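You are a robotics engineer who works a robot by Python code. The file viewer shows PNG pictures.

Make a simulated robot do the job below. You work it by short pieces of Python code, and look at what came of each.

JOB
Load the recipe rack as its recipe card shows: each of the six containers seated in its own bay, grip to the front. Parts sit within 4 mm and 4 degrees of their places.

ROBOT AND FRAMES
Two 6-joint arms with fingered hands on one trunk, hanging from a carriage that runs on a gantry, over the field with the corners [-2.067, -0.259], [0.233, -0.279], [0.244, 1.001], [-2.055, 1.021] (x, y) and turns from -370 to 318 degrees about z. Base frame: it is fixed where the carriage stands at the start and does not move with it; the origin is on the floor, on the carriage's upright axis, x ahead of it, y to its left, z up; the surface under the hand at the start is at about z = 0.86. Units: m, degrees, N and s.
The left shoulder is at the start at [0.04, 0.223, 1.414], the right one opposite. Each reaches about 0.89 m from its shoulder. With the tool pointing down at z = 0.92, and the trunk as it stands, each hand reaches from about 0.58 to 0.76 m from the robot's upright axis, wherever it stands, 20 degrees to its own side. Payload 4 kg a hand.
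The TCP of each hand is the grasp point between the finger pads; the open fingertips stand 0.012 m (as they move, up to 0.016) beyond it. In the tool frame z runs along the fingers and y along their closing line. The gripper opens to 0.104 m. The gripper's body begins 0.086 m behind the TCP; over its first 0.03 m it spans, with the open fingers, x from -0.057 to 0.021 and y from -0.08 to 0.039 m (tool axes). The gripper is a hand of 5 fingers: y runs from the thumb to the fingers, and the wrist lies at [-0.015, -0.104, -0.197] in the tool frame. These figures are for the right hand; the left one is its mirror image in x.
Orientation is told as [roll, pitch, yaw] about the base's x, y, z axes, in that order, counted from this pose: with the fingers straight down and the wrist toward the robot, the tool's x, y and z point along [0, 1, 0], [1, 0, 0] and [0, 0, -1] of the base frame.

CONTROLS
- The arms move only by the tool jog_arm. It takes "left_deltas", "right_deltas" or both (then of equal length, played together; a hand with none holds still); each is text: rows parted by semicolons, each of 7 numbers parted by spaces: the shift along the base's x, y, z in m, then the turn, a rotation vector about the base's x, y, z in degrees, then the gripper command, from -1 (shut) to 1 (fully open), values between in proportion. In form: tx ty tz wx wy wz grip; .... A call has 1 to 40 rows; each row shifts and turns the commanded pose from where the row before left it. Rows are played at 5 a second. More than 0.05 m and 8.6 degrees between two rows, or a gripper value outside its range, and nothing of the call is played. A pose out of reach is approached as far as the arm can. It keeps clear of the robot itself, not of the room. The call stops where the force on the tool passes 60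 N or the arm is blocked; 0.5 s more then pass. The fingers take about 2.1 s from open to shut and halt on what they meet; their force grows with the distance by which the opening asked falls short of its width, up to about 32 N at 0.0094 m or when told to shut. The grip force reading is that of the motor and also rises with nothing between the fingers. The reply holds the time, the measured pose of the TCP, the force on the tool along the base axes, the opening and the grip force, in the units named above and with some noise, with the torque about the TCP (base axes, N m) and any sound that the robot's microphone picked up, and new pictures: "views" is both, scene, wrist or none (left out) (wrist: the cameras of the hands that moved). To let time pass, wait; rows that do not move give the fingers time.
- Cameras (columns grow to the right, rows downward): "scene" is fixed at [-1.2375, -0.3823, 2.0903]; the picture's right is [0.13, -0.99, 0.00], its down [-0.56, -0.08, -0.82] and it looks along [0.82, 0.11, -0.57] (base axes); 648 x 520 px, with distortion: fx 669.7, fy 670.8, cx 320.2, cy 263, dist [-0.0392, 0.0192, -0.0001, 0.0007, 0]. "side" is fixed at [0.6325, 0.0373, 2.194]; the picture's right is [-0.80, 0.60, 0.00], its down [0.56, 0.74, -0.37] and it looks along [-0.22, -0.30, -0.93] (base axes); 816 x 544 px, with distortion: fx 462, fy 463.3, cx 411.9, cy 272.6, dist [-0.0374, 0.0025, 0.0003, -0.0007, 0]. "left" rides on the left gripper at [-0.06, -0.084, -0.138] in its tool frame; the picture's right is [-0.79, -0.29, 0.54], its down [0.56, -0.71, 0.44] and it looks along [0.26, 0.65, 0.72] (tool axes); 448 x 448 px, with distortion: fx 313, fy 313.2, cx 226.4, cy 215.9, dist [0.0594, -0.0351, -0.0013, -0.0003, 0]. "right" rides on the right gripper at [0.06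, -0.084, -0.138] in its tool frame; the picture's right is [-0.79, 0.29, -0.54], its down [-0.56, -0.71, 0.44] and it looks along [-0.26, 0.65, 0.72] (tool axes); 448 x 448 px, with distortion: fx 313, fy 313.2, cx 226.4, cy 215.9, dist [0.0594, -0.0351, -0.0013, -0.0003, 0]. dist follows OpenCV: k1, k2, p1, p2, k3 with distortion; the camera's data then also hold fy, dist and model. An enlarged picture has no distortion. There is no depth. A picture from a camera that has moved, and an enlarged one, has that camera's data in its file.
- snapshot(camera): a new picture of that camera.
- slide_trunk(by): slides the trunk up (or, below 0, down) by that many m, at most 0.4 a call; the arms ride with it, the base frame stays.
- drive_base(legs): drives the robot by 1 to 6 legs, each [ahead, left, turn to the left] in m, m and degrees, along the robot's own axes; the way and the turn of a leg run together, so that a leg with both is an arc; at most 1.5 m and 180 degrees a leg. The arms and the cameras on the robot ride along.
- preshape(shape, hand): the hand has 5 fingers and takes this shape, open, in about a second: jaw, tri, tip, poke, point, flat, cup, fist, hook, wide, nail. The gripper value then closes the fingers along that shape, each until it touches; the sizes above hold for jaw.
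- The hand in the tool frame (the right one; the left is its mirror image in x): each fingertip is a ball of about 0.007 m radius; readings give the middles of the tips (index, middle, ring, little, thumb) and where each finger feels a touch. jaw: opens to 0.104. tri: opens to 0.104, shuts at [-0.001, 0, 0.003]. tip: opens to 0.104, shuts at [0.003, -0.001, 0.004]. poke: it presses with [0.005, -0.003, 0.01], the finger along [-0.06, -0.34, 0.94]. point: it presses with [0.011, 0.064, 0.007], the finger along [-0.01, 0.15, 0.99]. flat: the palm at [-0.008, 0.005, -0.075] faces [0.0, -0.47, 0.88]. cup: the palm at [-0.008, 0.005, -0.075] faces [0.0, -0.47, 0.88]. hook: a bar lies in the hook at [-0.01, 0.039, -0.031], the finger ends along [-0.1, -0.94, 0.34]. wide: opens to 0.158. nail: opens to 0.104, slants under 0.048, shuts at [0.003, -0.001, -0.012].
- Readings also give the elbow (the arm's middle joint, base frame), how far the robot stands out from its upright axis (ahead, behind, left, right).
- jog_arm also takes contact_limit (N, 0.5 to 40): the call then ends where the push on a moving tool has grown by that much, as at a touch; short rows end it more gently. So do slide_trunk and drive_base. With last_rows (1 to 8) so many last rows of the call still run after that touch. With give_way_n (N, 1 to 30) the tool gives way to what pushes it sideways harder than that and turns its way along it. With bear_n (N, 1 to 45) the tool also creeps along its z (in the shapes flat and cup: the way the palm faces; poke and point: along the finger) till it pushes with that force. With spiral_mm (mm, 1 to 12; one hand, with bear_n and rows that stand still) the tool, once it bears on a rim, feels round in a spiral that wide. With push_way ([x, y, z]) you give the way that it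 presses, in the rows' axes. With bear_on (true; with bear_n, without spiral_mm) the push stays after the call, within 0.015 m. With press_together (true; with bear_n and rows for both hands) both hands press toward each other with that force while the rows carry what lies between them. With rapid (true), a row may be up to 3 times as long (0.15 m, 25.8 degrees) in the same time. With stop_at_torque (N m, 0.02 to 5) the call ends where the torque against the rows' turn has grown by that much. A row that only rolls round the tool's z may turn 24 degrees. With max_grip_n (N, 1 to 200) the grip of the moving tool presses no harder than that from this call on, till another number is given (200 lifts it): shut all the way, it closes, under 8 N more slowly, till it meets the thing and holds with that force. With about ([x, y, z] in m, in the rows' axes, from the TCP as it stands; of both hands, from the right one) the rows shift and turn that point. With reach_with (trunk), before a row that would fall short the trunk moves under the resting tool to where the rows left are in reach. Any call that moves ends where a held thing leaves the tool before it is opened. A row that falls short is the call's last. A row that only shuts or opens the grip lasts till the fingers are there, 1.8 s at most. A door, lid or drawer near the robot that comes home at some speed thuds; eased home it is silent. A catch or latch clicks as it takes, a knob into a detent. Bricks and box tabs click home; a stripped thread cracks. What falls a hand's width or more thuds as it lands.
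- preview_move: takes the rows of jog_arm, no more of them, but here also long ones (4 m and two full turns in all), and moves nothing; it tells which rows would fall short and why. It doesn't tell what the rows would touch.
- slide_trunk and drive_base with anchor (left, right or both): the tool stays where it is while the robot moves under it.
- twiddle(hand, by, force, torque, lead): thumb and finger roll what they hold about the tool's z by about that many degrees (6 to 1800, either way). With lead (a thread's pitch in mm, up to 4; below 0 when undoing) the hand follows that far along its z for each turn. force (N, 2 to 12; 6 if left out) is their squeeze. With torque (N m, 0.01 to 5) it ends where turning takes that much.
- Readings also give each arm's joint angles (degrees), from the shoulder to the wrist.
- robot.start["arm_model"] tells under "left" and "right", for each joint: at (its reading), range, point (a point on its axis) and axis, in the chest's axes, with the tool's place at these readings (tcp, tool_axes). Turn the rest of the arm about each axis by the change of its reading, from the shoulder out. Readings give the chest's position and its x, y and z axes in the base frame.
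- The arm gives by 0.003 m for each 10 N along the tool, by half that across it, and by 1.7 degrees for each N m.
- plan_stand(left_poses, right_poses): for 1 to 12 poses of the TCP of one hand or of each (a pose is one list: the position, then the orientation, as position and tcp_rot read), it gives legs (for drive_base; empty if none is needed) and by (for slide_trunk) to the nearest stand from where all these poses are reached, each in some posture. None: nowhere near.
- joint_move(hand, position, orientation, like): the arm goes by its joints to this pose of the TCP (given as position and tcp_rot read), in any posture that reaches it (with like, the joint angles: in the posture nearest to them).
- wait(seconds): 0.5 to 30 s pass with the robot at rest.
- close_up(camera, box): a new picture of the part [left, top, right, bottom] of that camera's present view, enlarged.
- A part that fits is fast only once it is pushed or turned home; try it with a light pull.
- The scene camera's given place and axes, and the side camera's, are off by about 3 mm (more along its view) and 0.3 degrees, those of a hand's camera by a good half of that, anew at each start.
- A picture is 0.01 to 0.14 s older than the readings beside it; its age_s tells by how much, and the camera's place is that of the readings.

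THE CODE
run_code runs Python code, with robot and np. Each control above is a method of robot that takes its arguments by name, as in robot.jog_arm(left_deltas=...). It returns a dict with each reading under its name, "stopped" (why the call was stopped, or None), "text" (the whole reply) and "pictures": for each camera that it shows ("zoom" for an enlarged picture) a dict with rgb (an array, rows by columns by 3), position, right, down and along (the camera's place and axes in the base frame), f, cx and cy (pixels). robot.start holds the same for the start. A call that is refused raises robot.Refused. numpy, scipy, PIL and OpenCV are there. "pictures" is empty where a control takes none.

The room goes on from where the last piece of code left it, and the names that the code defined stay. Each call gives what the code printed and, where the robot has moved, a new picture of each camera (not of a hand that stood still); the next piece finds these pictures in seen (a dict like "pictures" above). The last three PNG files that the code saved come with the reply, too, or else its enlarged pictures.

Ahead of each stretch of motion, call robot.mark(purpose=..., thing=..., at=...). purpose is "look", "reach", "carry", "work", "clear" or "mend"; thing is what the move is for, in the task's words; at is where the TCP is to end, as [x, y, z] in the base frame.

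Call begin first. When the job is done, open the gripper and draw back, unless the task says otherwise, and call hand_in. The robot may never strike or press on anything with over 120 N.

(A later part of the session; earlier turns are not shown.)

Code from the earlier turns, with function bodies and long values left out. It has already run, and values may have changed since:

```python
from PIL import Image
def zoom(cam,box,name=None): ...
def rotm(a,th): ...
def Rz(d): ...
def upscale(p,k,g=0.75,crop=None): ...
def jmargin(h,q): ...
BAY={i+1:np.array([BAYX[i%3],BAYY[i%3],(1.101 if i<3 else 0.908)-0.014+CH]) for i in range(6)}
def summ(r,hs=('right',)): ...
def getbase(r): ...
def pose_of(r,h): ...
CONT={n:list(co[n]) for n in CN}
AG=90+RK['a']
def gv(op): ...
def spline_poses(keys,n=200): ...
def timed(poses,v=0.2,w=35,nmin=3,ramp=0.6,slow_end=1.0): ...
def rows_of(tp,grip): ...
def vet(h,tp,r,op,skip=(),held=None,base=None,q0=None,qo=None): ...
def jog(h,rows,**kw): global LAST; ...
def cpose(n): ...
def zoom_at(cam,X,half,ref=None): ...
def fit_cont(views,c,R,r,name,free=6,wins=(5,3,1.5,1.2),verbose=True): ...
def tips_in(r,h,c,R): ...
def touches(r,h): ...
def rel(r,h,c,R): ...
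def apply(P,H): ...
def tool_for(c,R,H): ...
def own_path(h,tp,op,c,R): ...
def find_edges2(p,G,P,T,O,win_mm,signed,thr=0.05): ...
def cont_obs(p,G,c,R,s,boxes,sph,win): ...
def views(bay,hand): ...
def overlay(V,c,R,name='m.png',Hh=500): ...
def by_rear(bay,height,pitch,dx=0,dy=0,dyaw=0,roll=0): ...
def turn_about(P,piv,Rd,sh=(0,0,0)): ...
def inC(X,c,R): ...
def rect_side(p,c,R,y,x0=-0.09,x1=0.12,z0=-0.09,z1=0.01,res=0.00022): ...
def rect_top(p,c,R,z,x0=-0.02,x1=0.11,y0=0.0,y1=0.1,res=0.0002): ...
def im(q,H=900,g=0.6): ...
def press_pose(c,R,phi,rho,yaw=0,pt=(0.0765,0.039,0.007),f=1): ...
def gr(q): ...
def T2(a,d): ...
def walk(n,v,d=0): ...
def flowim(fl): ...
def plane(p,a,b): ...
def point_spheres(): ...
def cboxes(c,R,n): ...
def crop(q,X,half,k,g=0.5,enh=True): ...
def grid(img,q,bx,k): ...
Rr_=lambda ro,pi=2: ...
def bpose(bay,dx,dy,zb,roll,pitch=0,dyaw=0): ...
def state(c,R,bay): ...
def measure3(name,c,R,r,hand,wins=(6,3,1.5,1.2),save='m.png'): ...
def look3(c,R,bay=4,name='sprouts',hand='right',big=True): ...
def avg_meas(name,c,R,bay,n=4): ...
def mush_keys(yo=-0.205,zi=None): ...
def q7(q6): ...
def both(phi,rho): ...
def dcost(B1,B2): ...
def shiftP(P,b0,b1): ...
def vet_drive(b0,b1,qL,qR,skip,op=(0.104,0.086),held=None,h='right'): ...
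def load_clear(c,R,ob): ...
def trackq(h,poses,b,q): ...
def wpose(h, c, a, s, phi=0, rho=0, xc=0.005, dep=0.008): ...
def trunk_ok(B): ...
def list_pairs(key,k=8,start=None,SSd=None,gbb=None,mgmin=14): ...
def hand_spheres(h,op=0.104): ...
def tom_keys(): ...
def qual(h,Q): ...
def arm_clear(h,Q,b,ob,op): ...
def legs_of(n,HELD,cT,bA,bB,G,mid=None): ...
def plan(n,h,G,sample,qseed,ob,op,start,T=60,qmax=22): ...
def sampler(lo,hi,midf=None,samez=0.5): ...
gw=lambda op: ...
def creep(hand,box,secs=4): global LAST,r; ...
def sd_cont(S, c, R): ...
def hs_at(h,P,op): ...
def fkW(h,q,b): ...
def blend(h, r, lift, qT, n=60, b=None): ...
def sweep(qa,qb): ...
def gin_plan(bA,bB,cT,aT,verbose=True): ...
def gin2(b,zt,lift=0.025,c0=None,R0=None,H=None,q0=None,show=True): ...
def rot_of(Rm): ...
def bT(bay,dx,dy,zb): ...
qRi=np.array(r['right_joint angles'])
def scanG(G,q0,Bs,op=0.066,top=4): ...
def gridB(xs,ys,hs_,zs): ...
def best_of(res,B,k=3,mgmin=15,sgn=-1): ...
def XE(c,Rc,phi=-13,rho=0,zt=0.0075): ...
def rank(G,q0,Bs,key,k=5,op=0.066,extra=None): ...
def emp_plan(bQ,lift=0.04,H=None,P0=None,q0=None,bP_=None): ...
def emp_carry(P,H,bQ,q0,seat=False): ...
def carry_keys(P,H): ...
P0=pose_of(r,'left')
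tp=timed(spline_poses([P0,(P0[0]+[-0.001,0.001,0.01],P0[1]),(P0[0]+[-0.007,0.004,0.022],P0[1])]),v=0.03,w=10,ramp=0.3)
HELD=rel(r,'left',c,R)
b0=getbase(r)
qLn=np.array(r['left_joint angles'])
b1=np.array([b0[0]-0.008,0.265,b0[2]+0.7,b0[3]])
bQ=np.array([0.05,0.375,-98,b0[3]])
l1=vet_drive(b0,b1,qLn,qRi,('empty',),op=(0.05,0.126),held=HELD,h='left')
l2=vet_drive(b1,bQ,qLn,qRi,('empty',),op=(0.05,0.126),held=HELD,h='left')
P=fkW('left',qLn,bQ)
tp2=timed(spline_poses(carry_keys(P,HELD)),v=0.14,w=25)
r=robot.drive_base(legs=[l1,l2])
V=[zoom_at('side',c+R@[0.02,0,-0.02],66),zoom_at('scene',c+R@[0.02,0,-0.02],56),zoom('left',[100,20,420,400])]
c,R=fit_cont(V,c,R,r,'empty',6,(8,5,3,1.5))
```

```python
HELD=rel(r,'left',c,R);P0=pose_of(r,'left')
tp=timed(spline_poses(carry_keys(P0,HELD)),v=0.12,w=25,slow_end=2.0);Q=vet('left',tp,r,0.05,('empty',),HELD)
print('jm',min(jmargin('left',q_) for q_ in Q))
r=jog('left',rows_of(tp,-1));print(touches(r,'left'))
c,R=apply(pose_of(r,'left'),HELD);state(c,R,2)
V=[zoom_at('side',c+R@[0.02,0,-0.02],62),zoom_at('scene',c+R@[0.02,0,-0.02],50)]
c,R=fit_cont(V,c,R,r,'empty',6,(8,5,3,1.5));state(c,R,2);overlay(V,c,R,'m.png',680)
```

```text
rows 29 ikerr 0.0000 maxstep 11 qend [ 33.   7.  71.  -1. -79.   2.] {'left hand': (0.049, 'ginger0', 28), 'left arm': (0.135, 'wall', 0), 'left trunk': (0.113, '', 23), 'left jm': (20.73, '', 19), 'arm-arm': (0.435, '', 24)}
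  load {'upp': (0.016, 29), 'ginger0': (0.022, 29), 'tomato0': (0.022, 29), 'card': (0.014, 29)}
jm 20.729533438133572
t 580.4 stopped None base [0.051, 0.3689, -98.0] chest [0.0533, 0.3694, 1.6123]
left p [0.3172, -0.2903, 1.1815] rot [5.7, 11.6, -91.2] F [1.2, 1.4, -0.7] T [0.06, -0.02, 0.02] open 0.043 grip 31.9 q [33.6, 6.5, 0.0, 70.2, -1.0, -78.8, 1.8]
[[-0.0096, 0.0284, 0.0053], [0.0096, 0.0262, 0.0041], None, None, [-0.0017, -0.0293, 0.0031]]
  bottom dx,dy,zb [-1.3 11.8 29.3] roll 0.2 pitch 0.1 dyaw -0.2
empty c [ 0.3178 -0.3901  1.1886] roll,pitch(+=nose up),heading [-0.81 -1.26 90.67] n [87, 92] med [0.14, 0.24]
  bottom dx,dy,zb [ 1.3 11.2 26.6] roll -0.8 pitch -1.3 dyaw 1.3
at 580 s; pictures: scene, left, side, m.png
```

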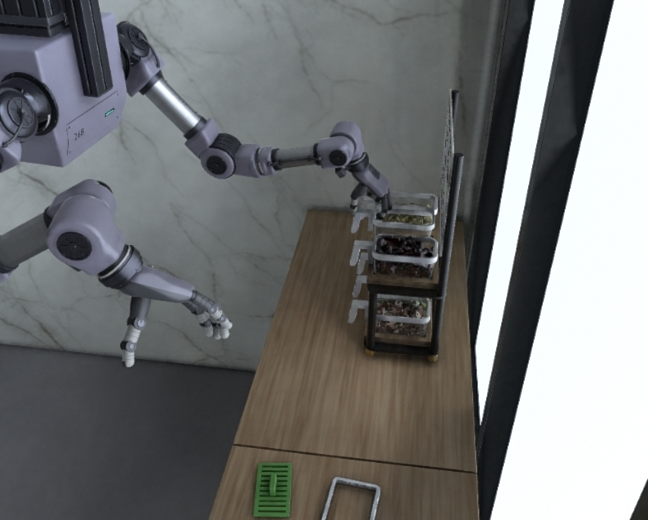

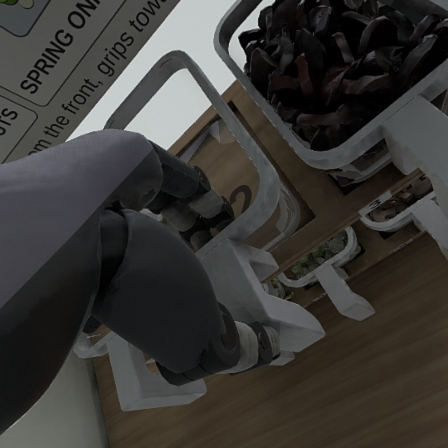

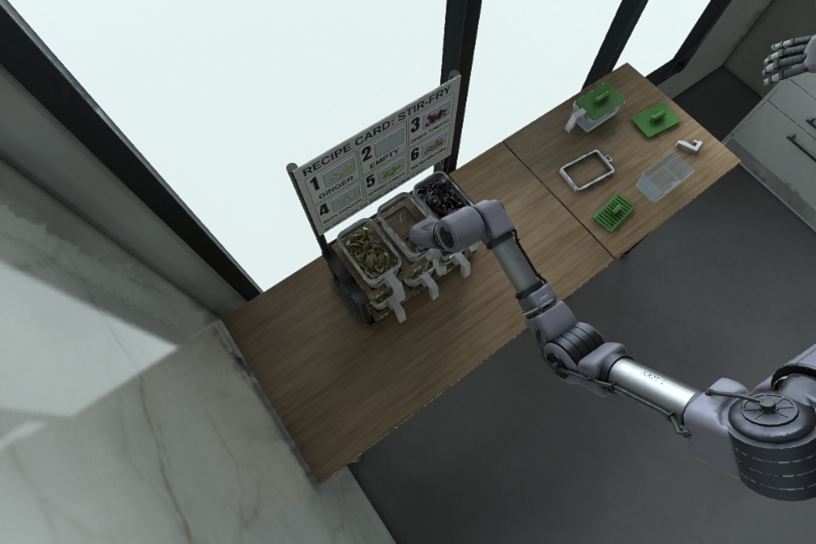

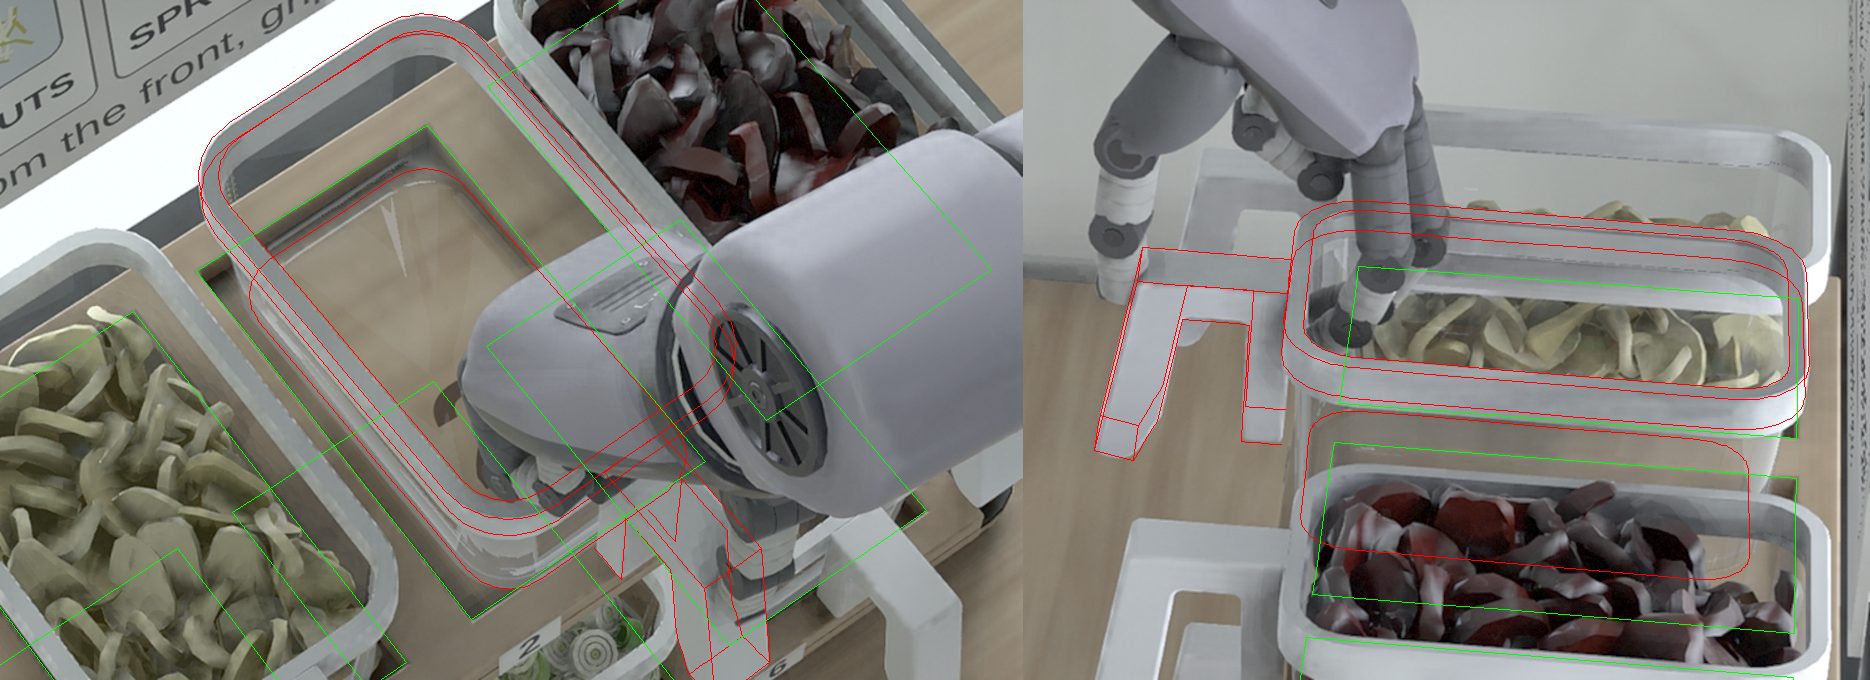

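```python
V=[zoom_at('side',c+R@[0.02,0,-0.02],62),zoom_at('scene',c+R@[0.02,0,-0.02],50)]
c,R=fit_cont(V,c,R,r,'empty',6,(5,3,1.5));state(c,R,2)
HELD=rel(r,'left',c,R);P0=pose_of(r,'left')
tp=timed(spline_poses([P0,bT(2,0,0.002,0.022),bT(2,0,0,0.017),bT(2,0,0,-0.001)]),v=0.02,w=6,ramp=0.2)
r=jog('left',rows_of(tp,-1),contact_limit=3.0);print(touches(r,'left'))
c,R=apply(pose_of(r,'left'),HELD);state(c,R,2)
V=[zoom_at('side',c+R@[0.02,0,-0.02],62),zoom_at('scene',c+R@[0.02,0,-0.02],50)]
c,R=fit_cont(V,c,R,r,'empty',6,(8,5,3,1.5));state(c,R,2);overlay(V,c,R,'m.png',680)
```

```text
empty c [ 0.3178 -0.3902  1.1885] roll,pitch(+=nose up),heading [-0.86 -1.28 90.69] n [87, 91] med [0.15, 0.25]
  bottom dx,dy,zb [ 1.3 11.2 26.5] roll -0.9 pitch -1.3 dyaw 1.3
t 583.1 stopped stopped in row 10 (left hand): the force on the tool changed by as much as was asked; the commanded pose now lies on the row's line, as far along as the tool got base [0.051, 0.3689, -98.0] chest [0.0534, 0.3694, 1.6123]
left p [0.3202, -0.3008, 1.1536] rot [5.1, 10.1, -92.1] F [-0.2, -0.1, -0.2] T [0.07, -0.02, 0.12] open 0.0429 grip 31.6 q [33.7, 6.8, 0.0, 64.6, 0.2, -71.8, 1.1]
[[-0.0088, 0.0278, 0.0054], [0.0098, 0.0272, 0.0048], None, None, [0.0, -0.0302, 0.0035]]
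  bottom dx,dy,zb [ 2.3 -1.   1.2] roll -0.2 pitch 0.2 dyaw 0.5
empty c [ 0.3171 -0.3998  1.1637] roll,pitch(+=nose up),heading [ 0.05 -0.07 88.65] n [75, 77] med [0.17, 0.14]
  bottom dx,dy,zb [-0.5 -0.   1.8] roll 0.1 pitch -0.1 dyaw -0.8
at 583 s; pictures: scene, left, side, m.png
```

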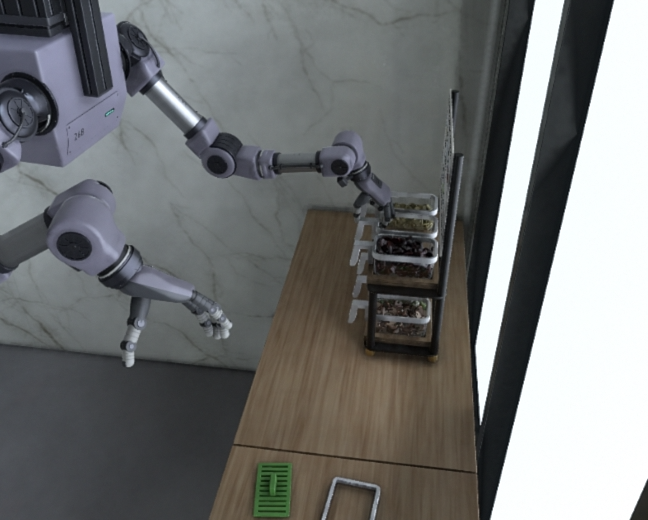

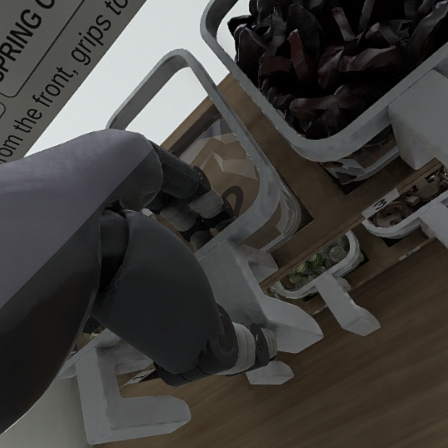

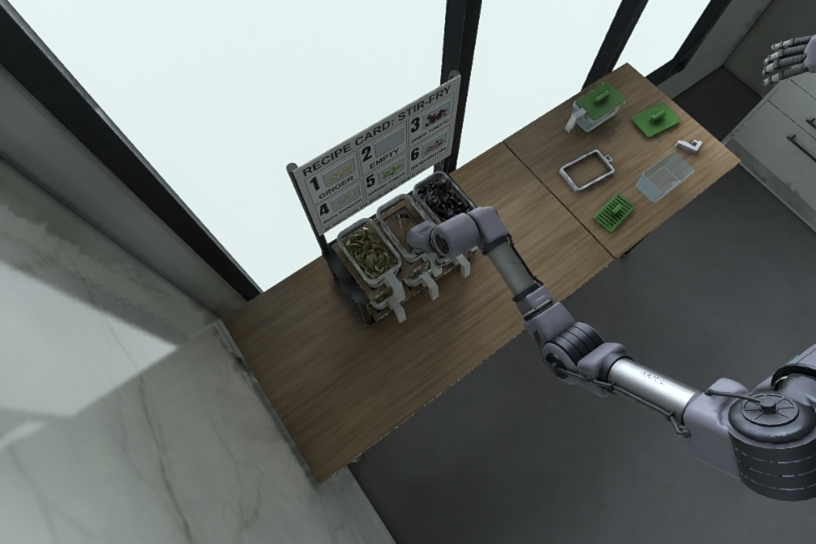

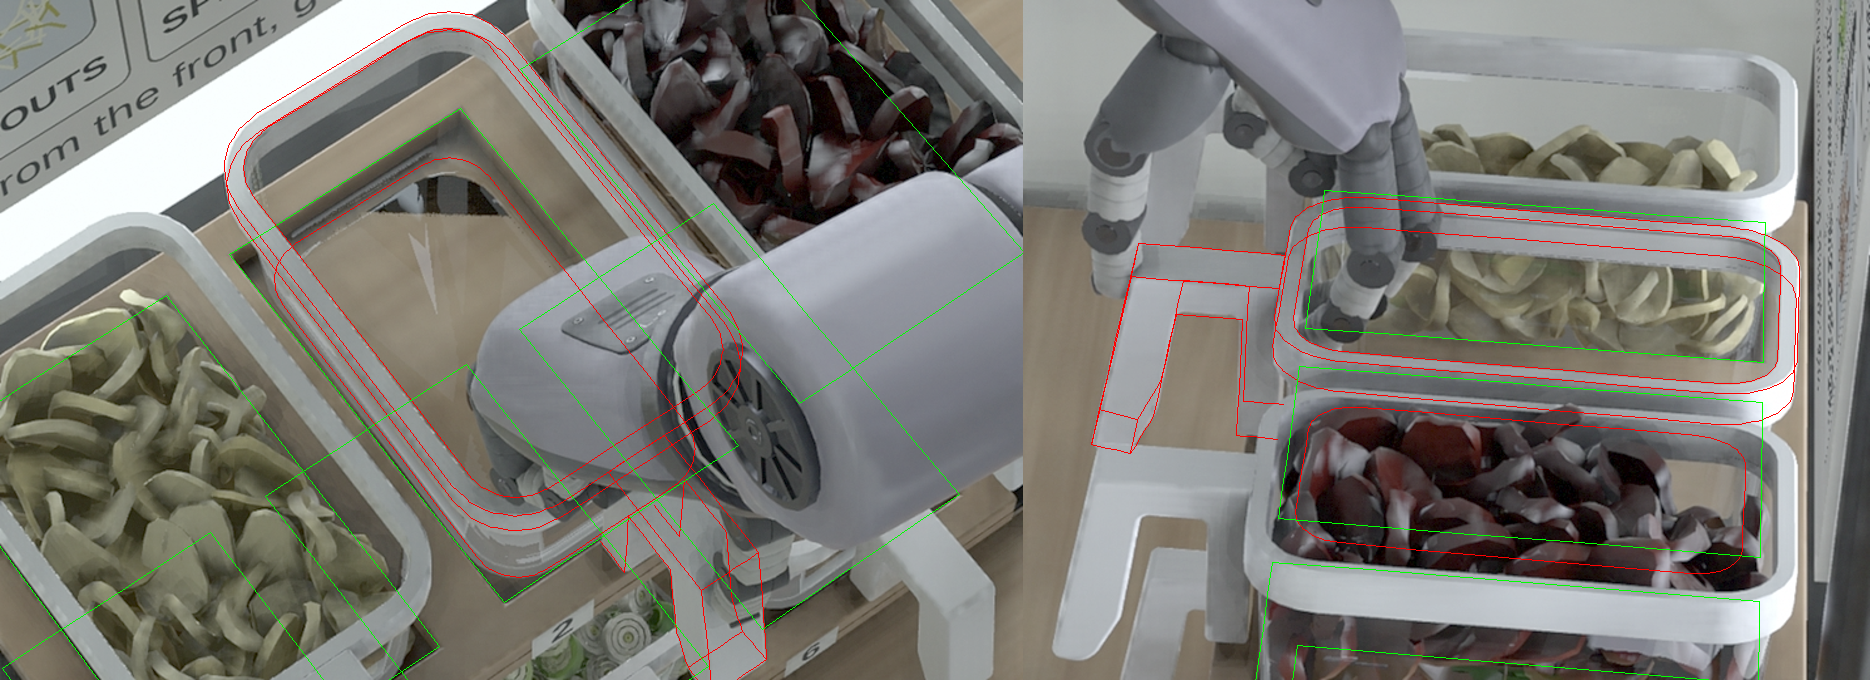

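```python
P0=pose_of(r,'left');Rb=rotm([1,0,0],np.radians(-14))@P0[1]
keys=[P0,(P0[0]+[0,0,0.025],P0[1]),(P0[0]+[0,0.008,0.05],P0[1]),(P0[0]+[0.015,0.07,0.07],rotm([1,0,0],np.radians(-6))@P0[1]),(P0[0]+[0.05,0.19,0.06],Rb)]
tp=timed(spline_poses(keys),v=0.15,w=25,ramp=0.8);Q=vet('left',tp,r,0.104,('empty',));own_path('left',tp,0.074,c,R);own_path('left',tp,0.104,c,R)
print('jm',min(jmargin('left',q_) for q_ in Q))
z=np.array([P[0][2]-P0[0][2] for P in tp[1:]]);k=int(np.argmax(z>0.045));n=len(z)
gs=np.r_[np.full(k+1,gv(0.074)),np.linspace(gv(0.074),1,n-k)[1:]];gs=np.minimum(1,gs);print(np.round(gs,2))
```

```text
rows 13 ikerr 0.0000 maxstep 10 qend [-10.  25. 124.   8. -74.  18.] {'left hand': (0.03, 'upp', 0), 'left arm': (0.147, 'tomato1', 0), 'left trunk': (0.122, '', 5), 'left jm': (19.724, '', 13), 'arm-arm': (0.436, '', 1)}
  own [  3   4   8  12  23  35  43  46  59  78  97 111 119 122]
  own [ 15  17  22  25  27  33  41  43  51  67  84  97 106 108]
jm 19.724441337939126
[0.42 0.42 0.42 0.42 0.49 0.55 0.62 0.68 0.74 0.81 0.87 0.94 1.  ]
at 583 s; pictures: none, as the robot has not moved
```

```python
robot.mark(purpose='clear',thing='empty container',at=[float(x) for x in tp[-1][0]])
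r=jog('left',['0 0 0 0 0 0 %.3f'%gv(0.078)]*2);print(touches(r,'left'))
if r['stopped'] is None and all(t is None for t in touches(r,'left')):
    gs=np.minimum(1,gv(0.078)+0.1*np.arange(1,len(tp)))
    r=jog('left',rows_of(tp,gs))
    CONT['empty']=[c[0],c[1],88.7,1.162]
    for n_,bay in(('ginger',1),('empty',2),('tomato',3),('sprouts',4),('onion',5),('mush',6)):
        cc,RR=cpose(n_);cc=cc+[0,0,0.0018]
        V=[zoom_at('side',cc+RR@[0.03,0,-0.02],60),zoom_at('scene',cc+RR@[0.03,0,-0.02],50)]
        cc,RR=fit_cont(V,cc,RR,r,n_,6,(6,4,2,1.5));state(cc,RR,bay)
    Image.fromarray(np.array(upscale(zoom_at('side',np.array([0.32,-0.38,1.15]),135),1.7,g=0.7)[1])).save('m.png')
    Image.fromarray(np.array(upscale(zoom_at('scene',np.array([0.28,-0.38,1.05]),115),1.7,g=0.7)[1])).save('s.png')
```

```text
t 584.9 stopped None base [0.051, 0.3689, -98.0] chest [0.0533, 0.3694, 1.6123]
left p [0.3202, -0.301, 1.1536] rot [5.1, 10.0, -92.2] F [-0.7, -0.3, 0.1] T [0.0, 0.01, 0.01] open 0.0783 grip 0.0 q [33.7, 6.8, 0.0, 64.7, 0.2, -71.7, 1.0]
[None, None, None, None, None]
t 587.7 stopped None base [0.051, 0.3689, -98.0] chest [0.0534, 0.3694, 1.6123]
left p [0.3698, -0.1107, 1.2147] rot [5.7, -4.0, -92.3] F [0.5, -0.1, -0.2] T [0.02, 0.02, -0.01] open 0.0992 grip 0.0 q [-9.9, 24.3, 0.0, 124.5, 7.7, -74.4, 17.4]
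ginger c [ 0.4346 -0.4002  1.1638] roll,pitch(+=nose up),heading [ 0.01  0.1  89.61] n [113, 82] med [0.1, 0.27]
  bottom dx,dy,zb [0.3 0.5 1.8] roll 0.0 pitch 0.1 dyaw 0.2
empty c [ 0.3171 -0.3995  1.1639] roll,pitch(+=nose up),heading [ 0.07  0.01 88.57] n [128, 87] med [0.17, 0.15]
  bottom dx,dy,zb [-0.5  0.2  1.9] roll 0.1 pitch 0.0 dyaw -0.8
tomato c [ 0.2007 -0.3985  1.1638] roll,pitch(+=nose up),heading [ 0.03  0.03 89.72] n [131, 96] med [0.14, 0.2]
  bottom dx,dy,zb [-0.1 -0.   1.8] roll 0.0 pitch 0.0 dyaw 0.3
sprouts c [ 0.4318 -0.4071  0.9513] roll,pitch(+=nose up),heading [-0.66 -1.71 90.14] n [42] med [0.08]
  bottom dx,dy,zb [ -1.6  -4.  -18.9] roll -0.7 pitch -1.7 dyaw 0.7
onion c [ 0.3163 -0.3998  0.9725] roll,pitch(+=nose up),heading [ 0.11  0.11 89.51] n [46, 15] med [0.14, 0.36]
  bottom dx,dy,zb [-1.4 -0.2  2.4] roll 0.1 pitch 0.1 dyaw 0.1
mush c [ 0.2013 -0.3985  0.9717] roll,pitch(+=nose up),heading [-0.26 -0.13 90.17] n [63, 74] med [0.24, 0.25]
  bottom dx,dy,zb [0.9 0.2 1.5] roll -0.3 pitch -0.1 dyaw 0.8
at 588 s; pictures: scene, left, side, m.png, s.png
```

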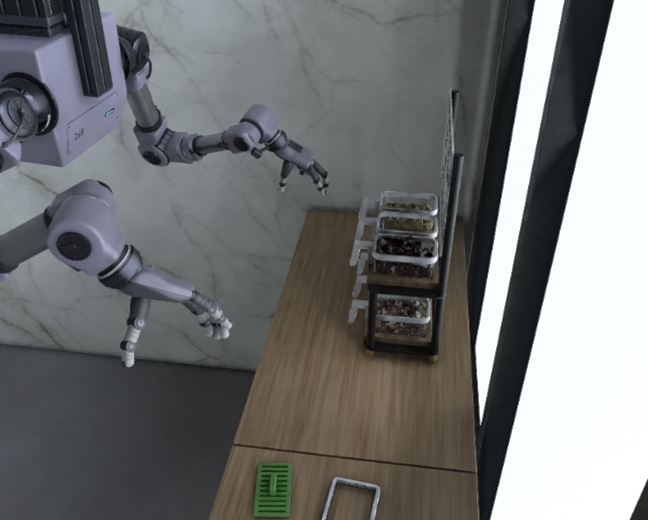

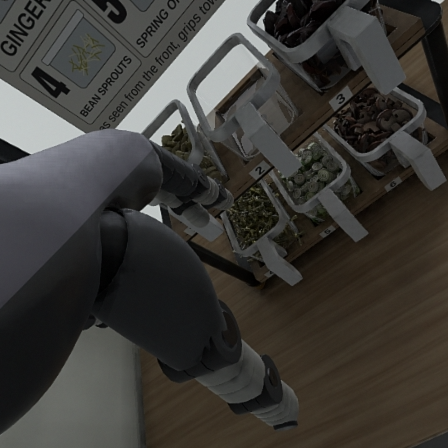

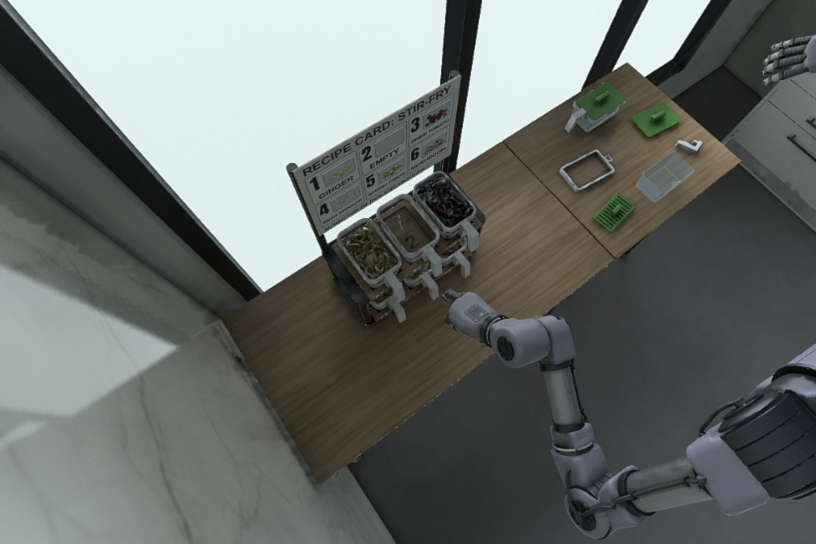

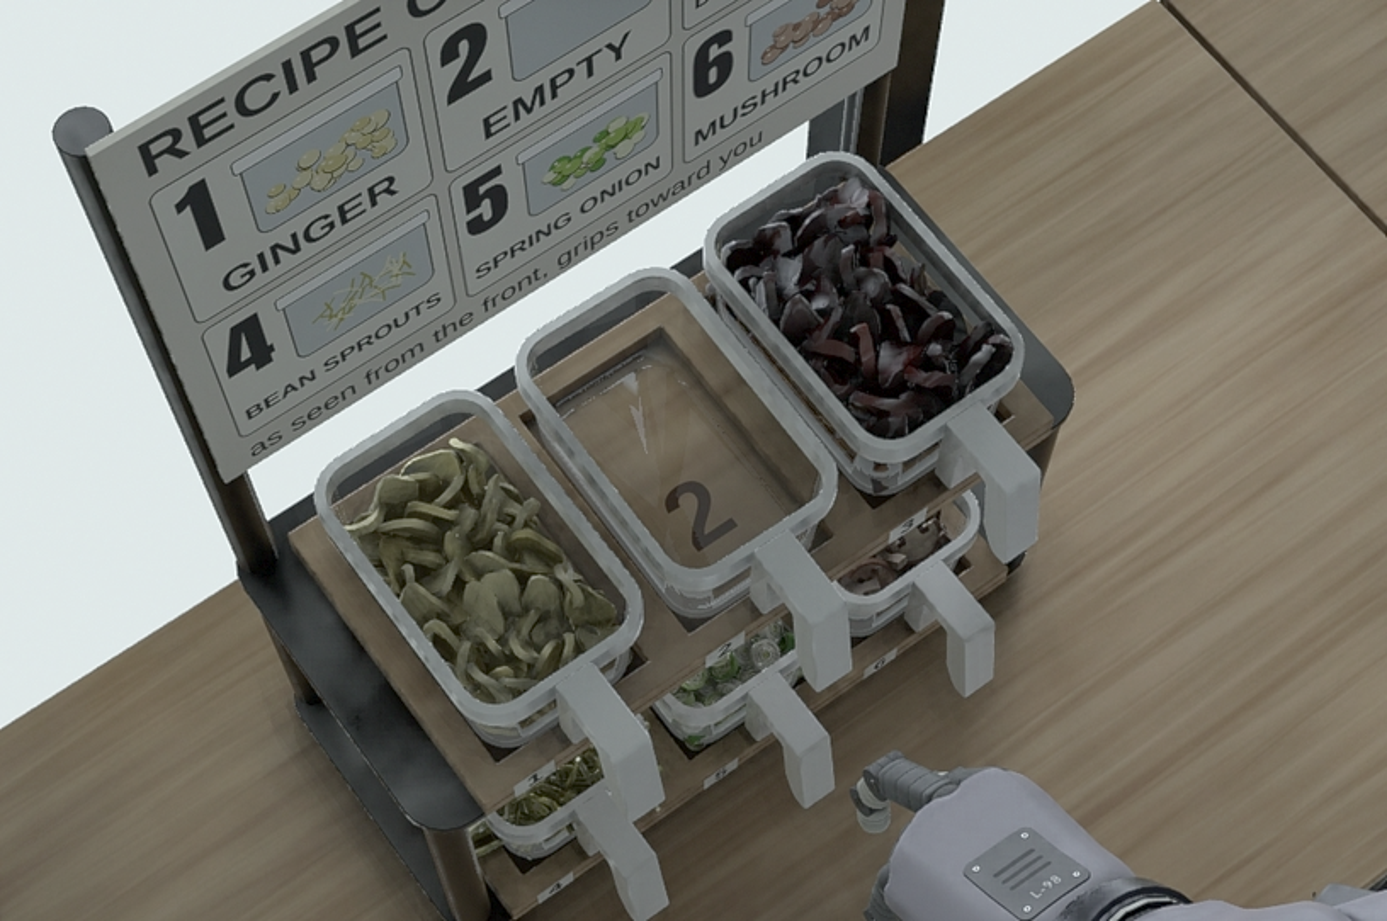

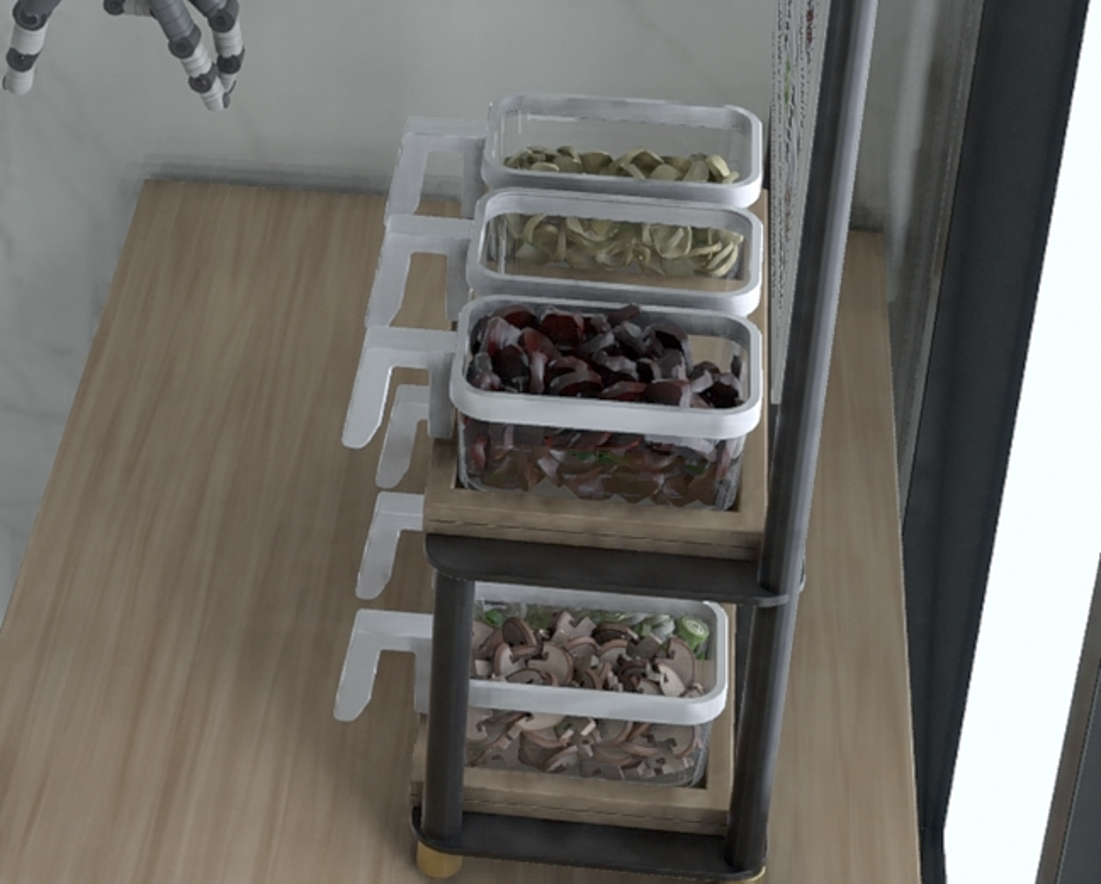

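```python
cc,RR=cpose('sprouts');cc=cc+[0,0,0.0018]
vl=zoom('left',[190,130,400,310])
V=[zoom_at('side',cc+RR@[0.08,0,-0.02],40),zoom_at('scene',cc+RR@[0.11,0,-0.03],30),vl]
c1,R1=fit_cont(V,cc,RR,r,'sprouts',6,(6,4,2,1.5));state(c1,R1,4)
c2,R2=fit_cont(V[:1],cc,RR,r,'sprouts',3,(6,4,2,1.5));state(c2,R2,4)
# the hand camera's own bias, seen on the onion container next to it
co,Ro=cpose('onion');co=co+[0,0,0.0018]
Vo=[zoom_at('side',co+Ro@[0.08,0,-0.02],40),zoom_at('scene',co+Ro@[0.11,0,-0.03],30),vl]
c3,R3=fit_cont(Vo,co,Ro,r,'onion',6,(6,4,2,1.5));state(c3,R3,5)
overlay(V,cc,RR,'m.png',480)
Image.fromarray(np.array(upscale(vl,2.0,g=0.55)[1])).save('s.png')
```

```text
sprouts c [ 0.4319 -0.403   0.9737] roll,pitch(+=nose up),heading [ 0.45  1.13 89.  ] n [29, 94] med [0.15, 0.26]
  bottom dx,dy,zb [-2.9 -3.5  3.6] roll 0.5 pitch 1.1 dyaw -0.4
sprouts c [ 0.4336 -0.4014  0.9718] roll,pitch(+=nose up),heading [ 0.    0.   89.52] n [43] med [0.13]
  bottom dx,dy,zb [-0.6 -0.5  1.6] roll 0.0 pitch 0.0 dyaw 0.1
onion c [ 0.3151 -0.4012  0.9711] roll,pitch(+=nose up),heading [ 0.17 -0.96 89.25] n [45, 15, 68] med [0.68, 0.53, 0.17]
  bottom dx,dy,zb [-2.6 -0.3  0.9] roll 0.2 pitch -1.0 dyaw -0.2
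at 588 s; pictures: m.png, s.png
```

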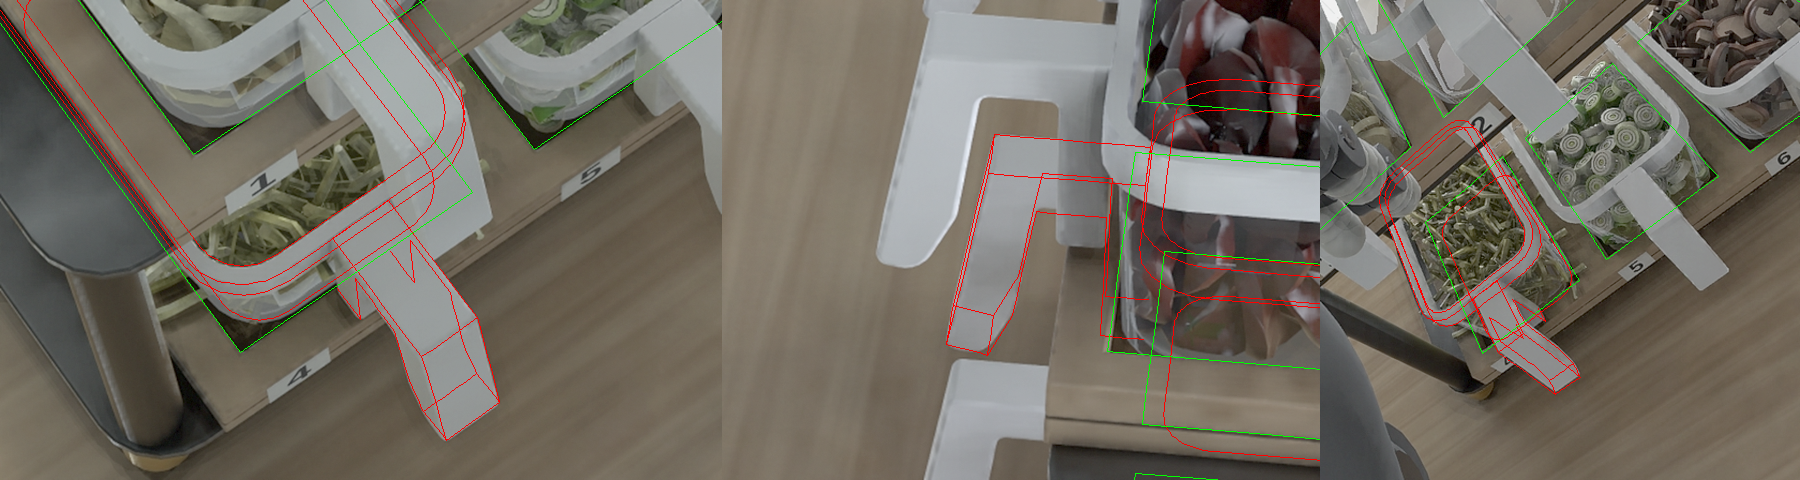

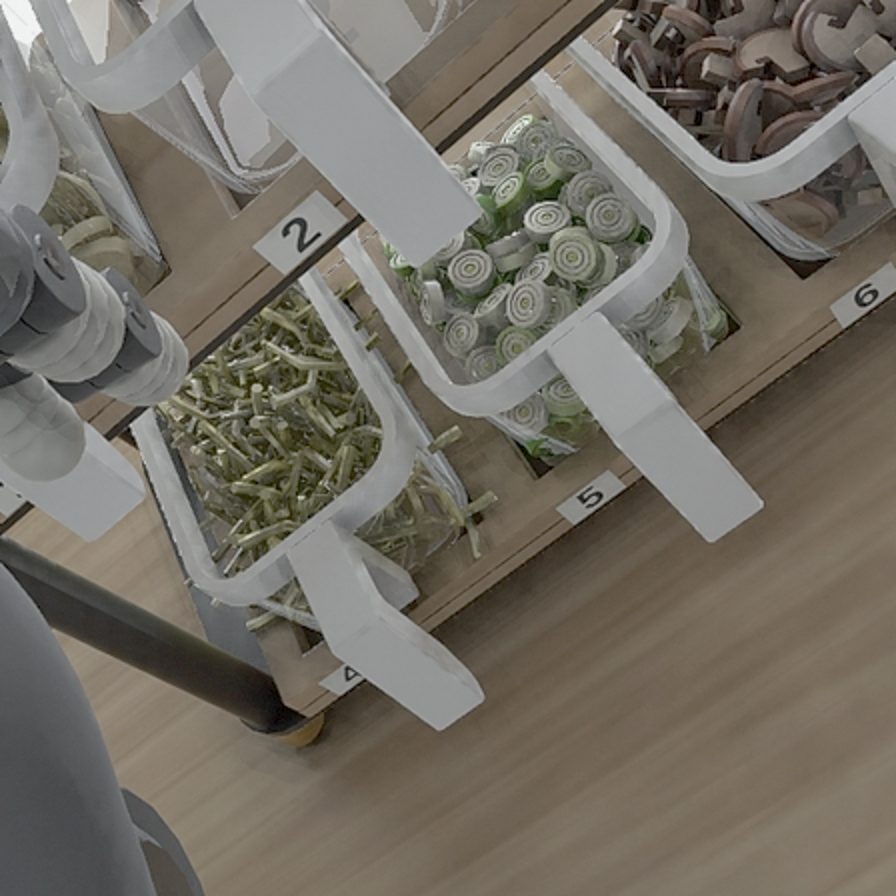

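```python
r=robot.wait(seconds=1.0);LAST=r;summ(r,('left','right'))
s1=robot.snapshot(camera='side')['pictures']['side']['rgb'];s0=robot.start['pictures']['side']['rgb'] if 'side' in robot.start['pictures'] else None
c1_=robot.snapshot(camera='scene')['pictures']['scene']['rgb'];c0_=robot.start['pictures']['scene']['rgb']
if s0 is not None: Image.fromarray(np.hstack([s0,s1])).save('m.png')
Image.fromarray(np.hstack([c0_,c1_])).save('s.png')
Image.fromarray(np.array(upscale(zoom('side',[200,200,560,490]),1.6,g=0.6)[1])).save('t.png')
```

```text
t 588.7 stopped None base [0.051, 0.3689, -98.0] chest [0.0533, 0.3694, 1.6123]
left p [0.3696, -0.1112, 1.2148] rot [5.7, -3.8, -92.3] F [-0.7, 0.0, -0.2] T [0.0, 0.03, 0.02] open 0.0992 grip 0.0 q [-9.8, 24.3, 0.0, 124.5, 7.8, -74.5, 17.4]
right p [-0.5325, -0.0651, 1.4263] rot [-23.6, 9.3, -42.4] F [0.9, 0.1, 0.4] T [0.03, -0.04, 0.01] open 0.1253 grip 0.1 q [22.5, 65.5, 0.0, 105.9, 75.5, -83.4, -48.1]
at 589 s; pictures: scene, side, m.png, s.png, t.png
```

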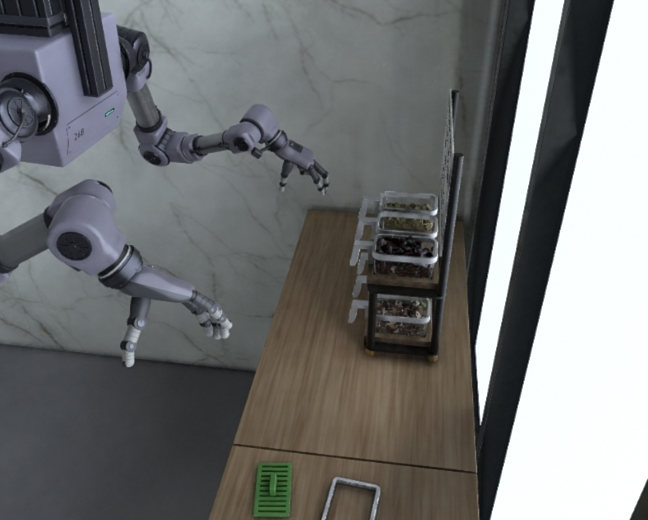

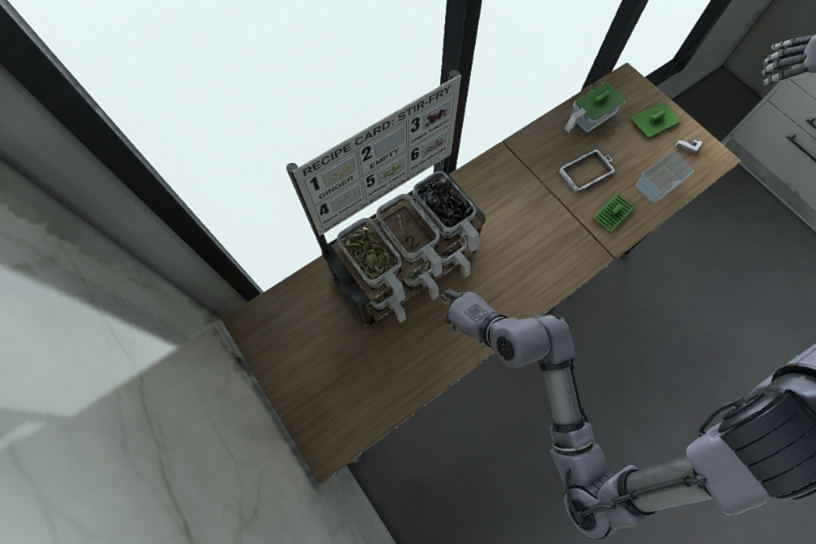

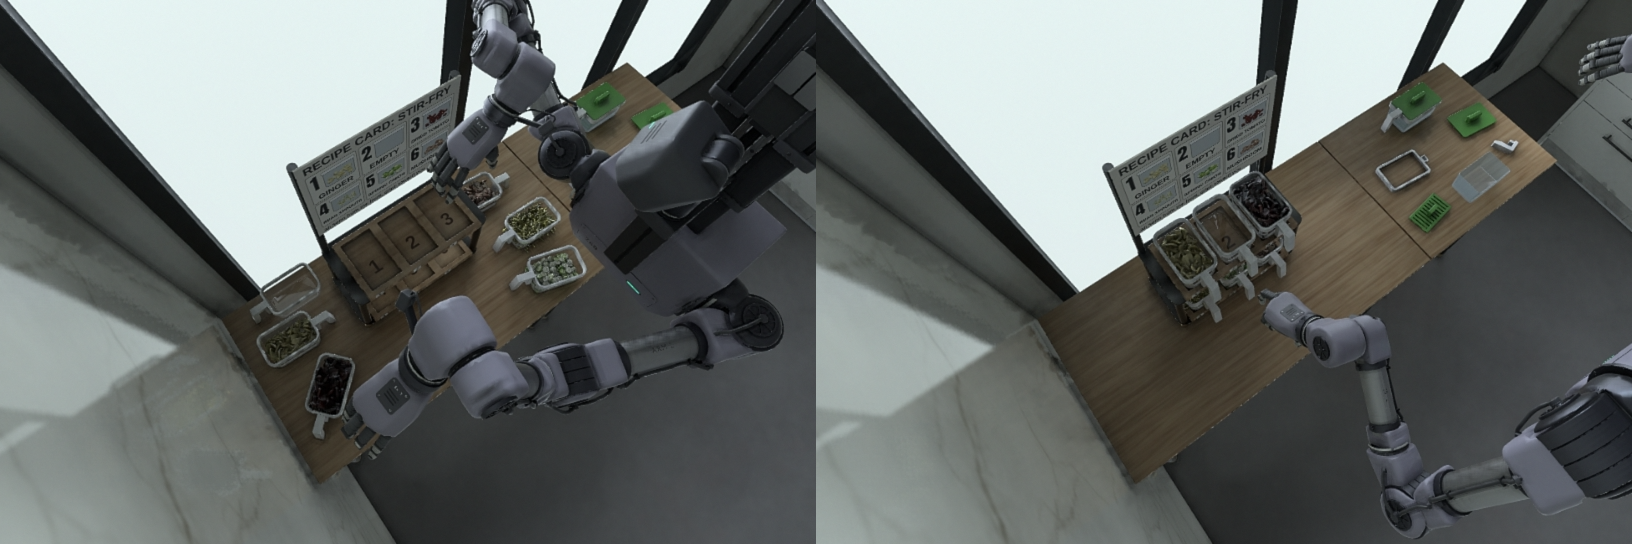

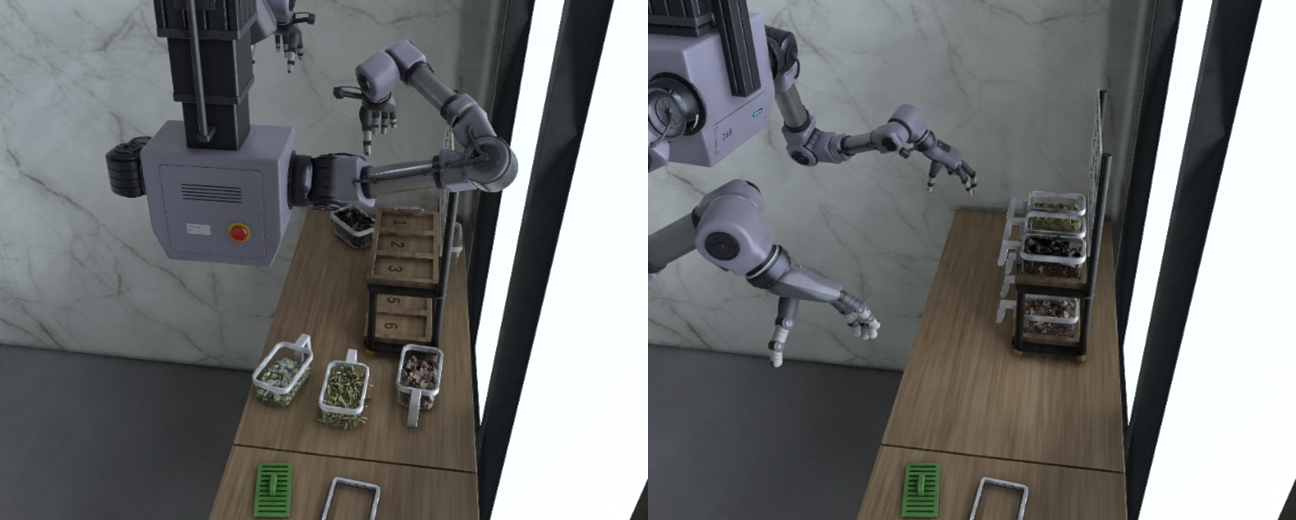

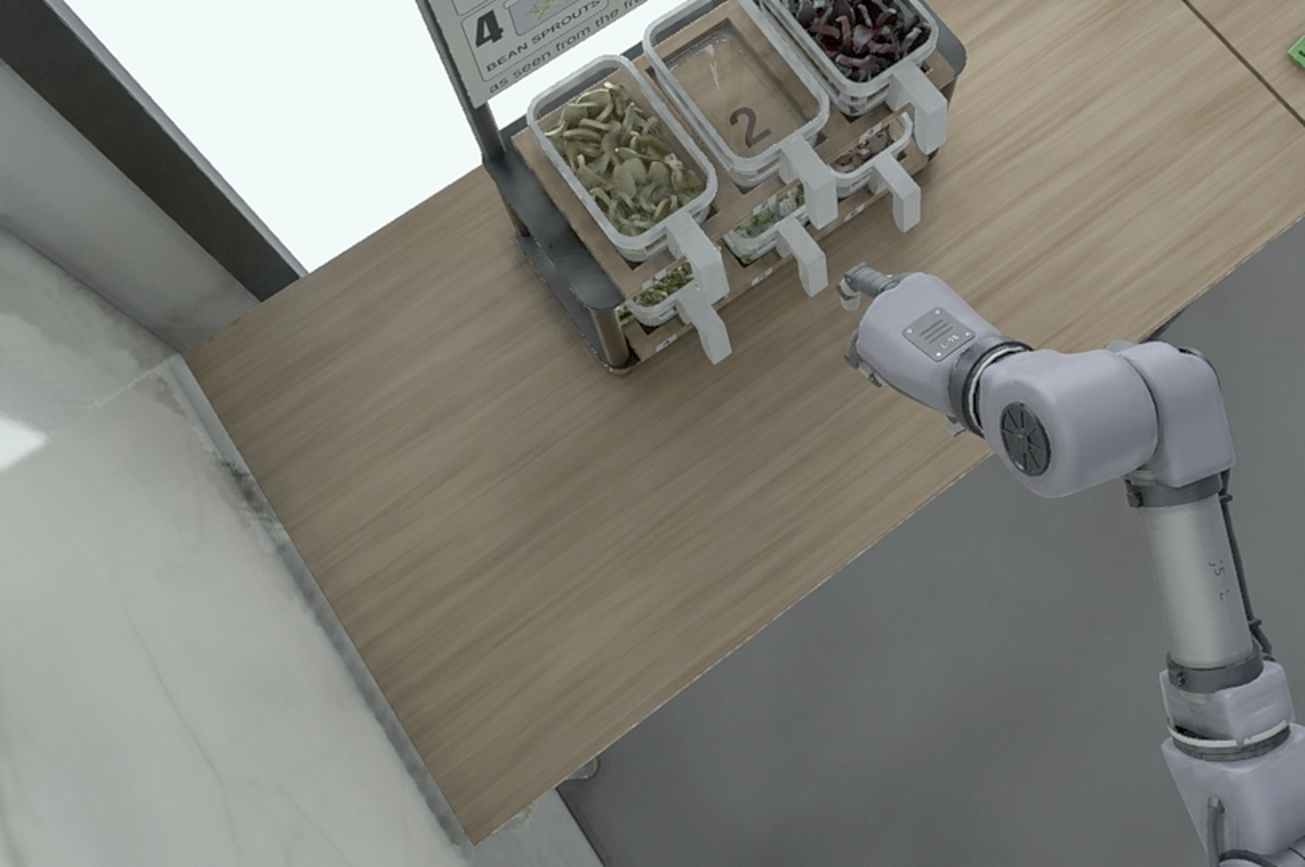

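Request:
hand_in()

```text
Handed in.
```

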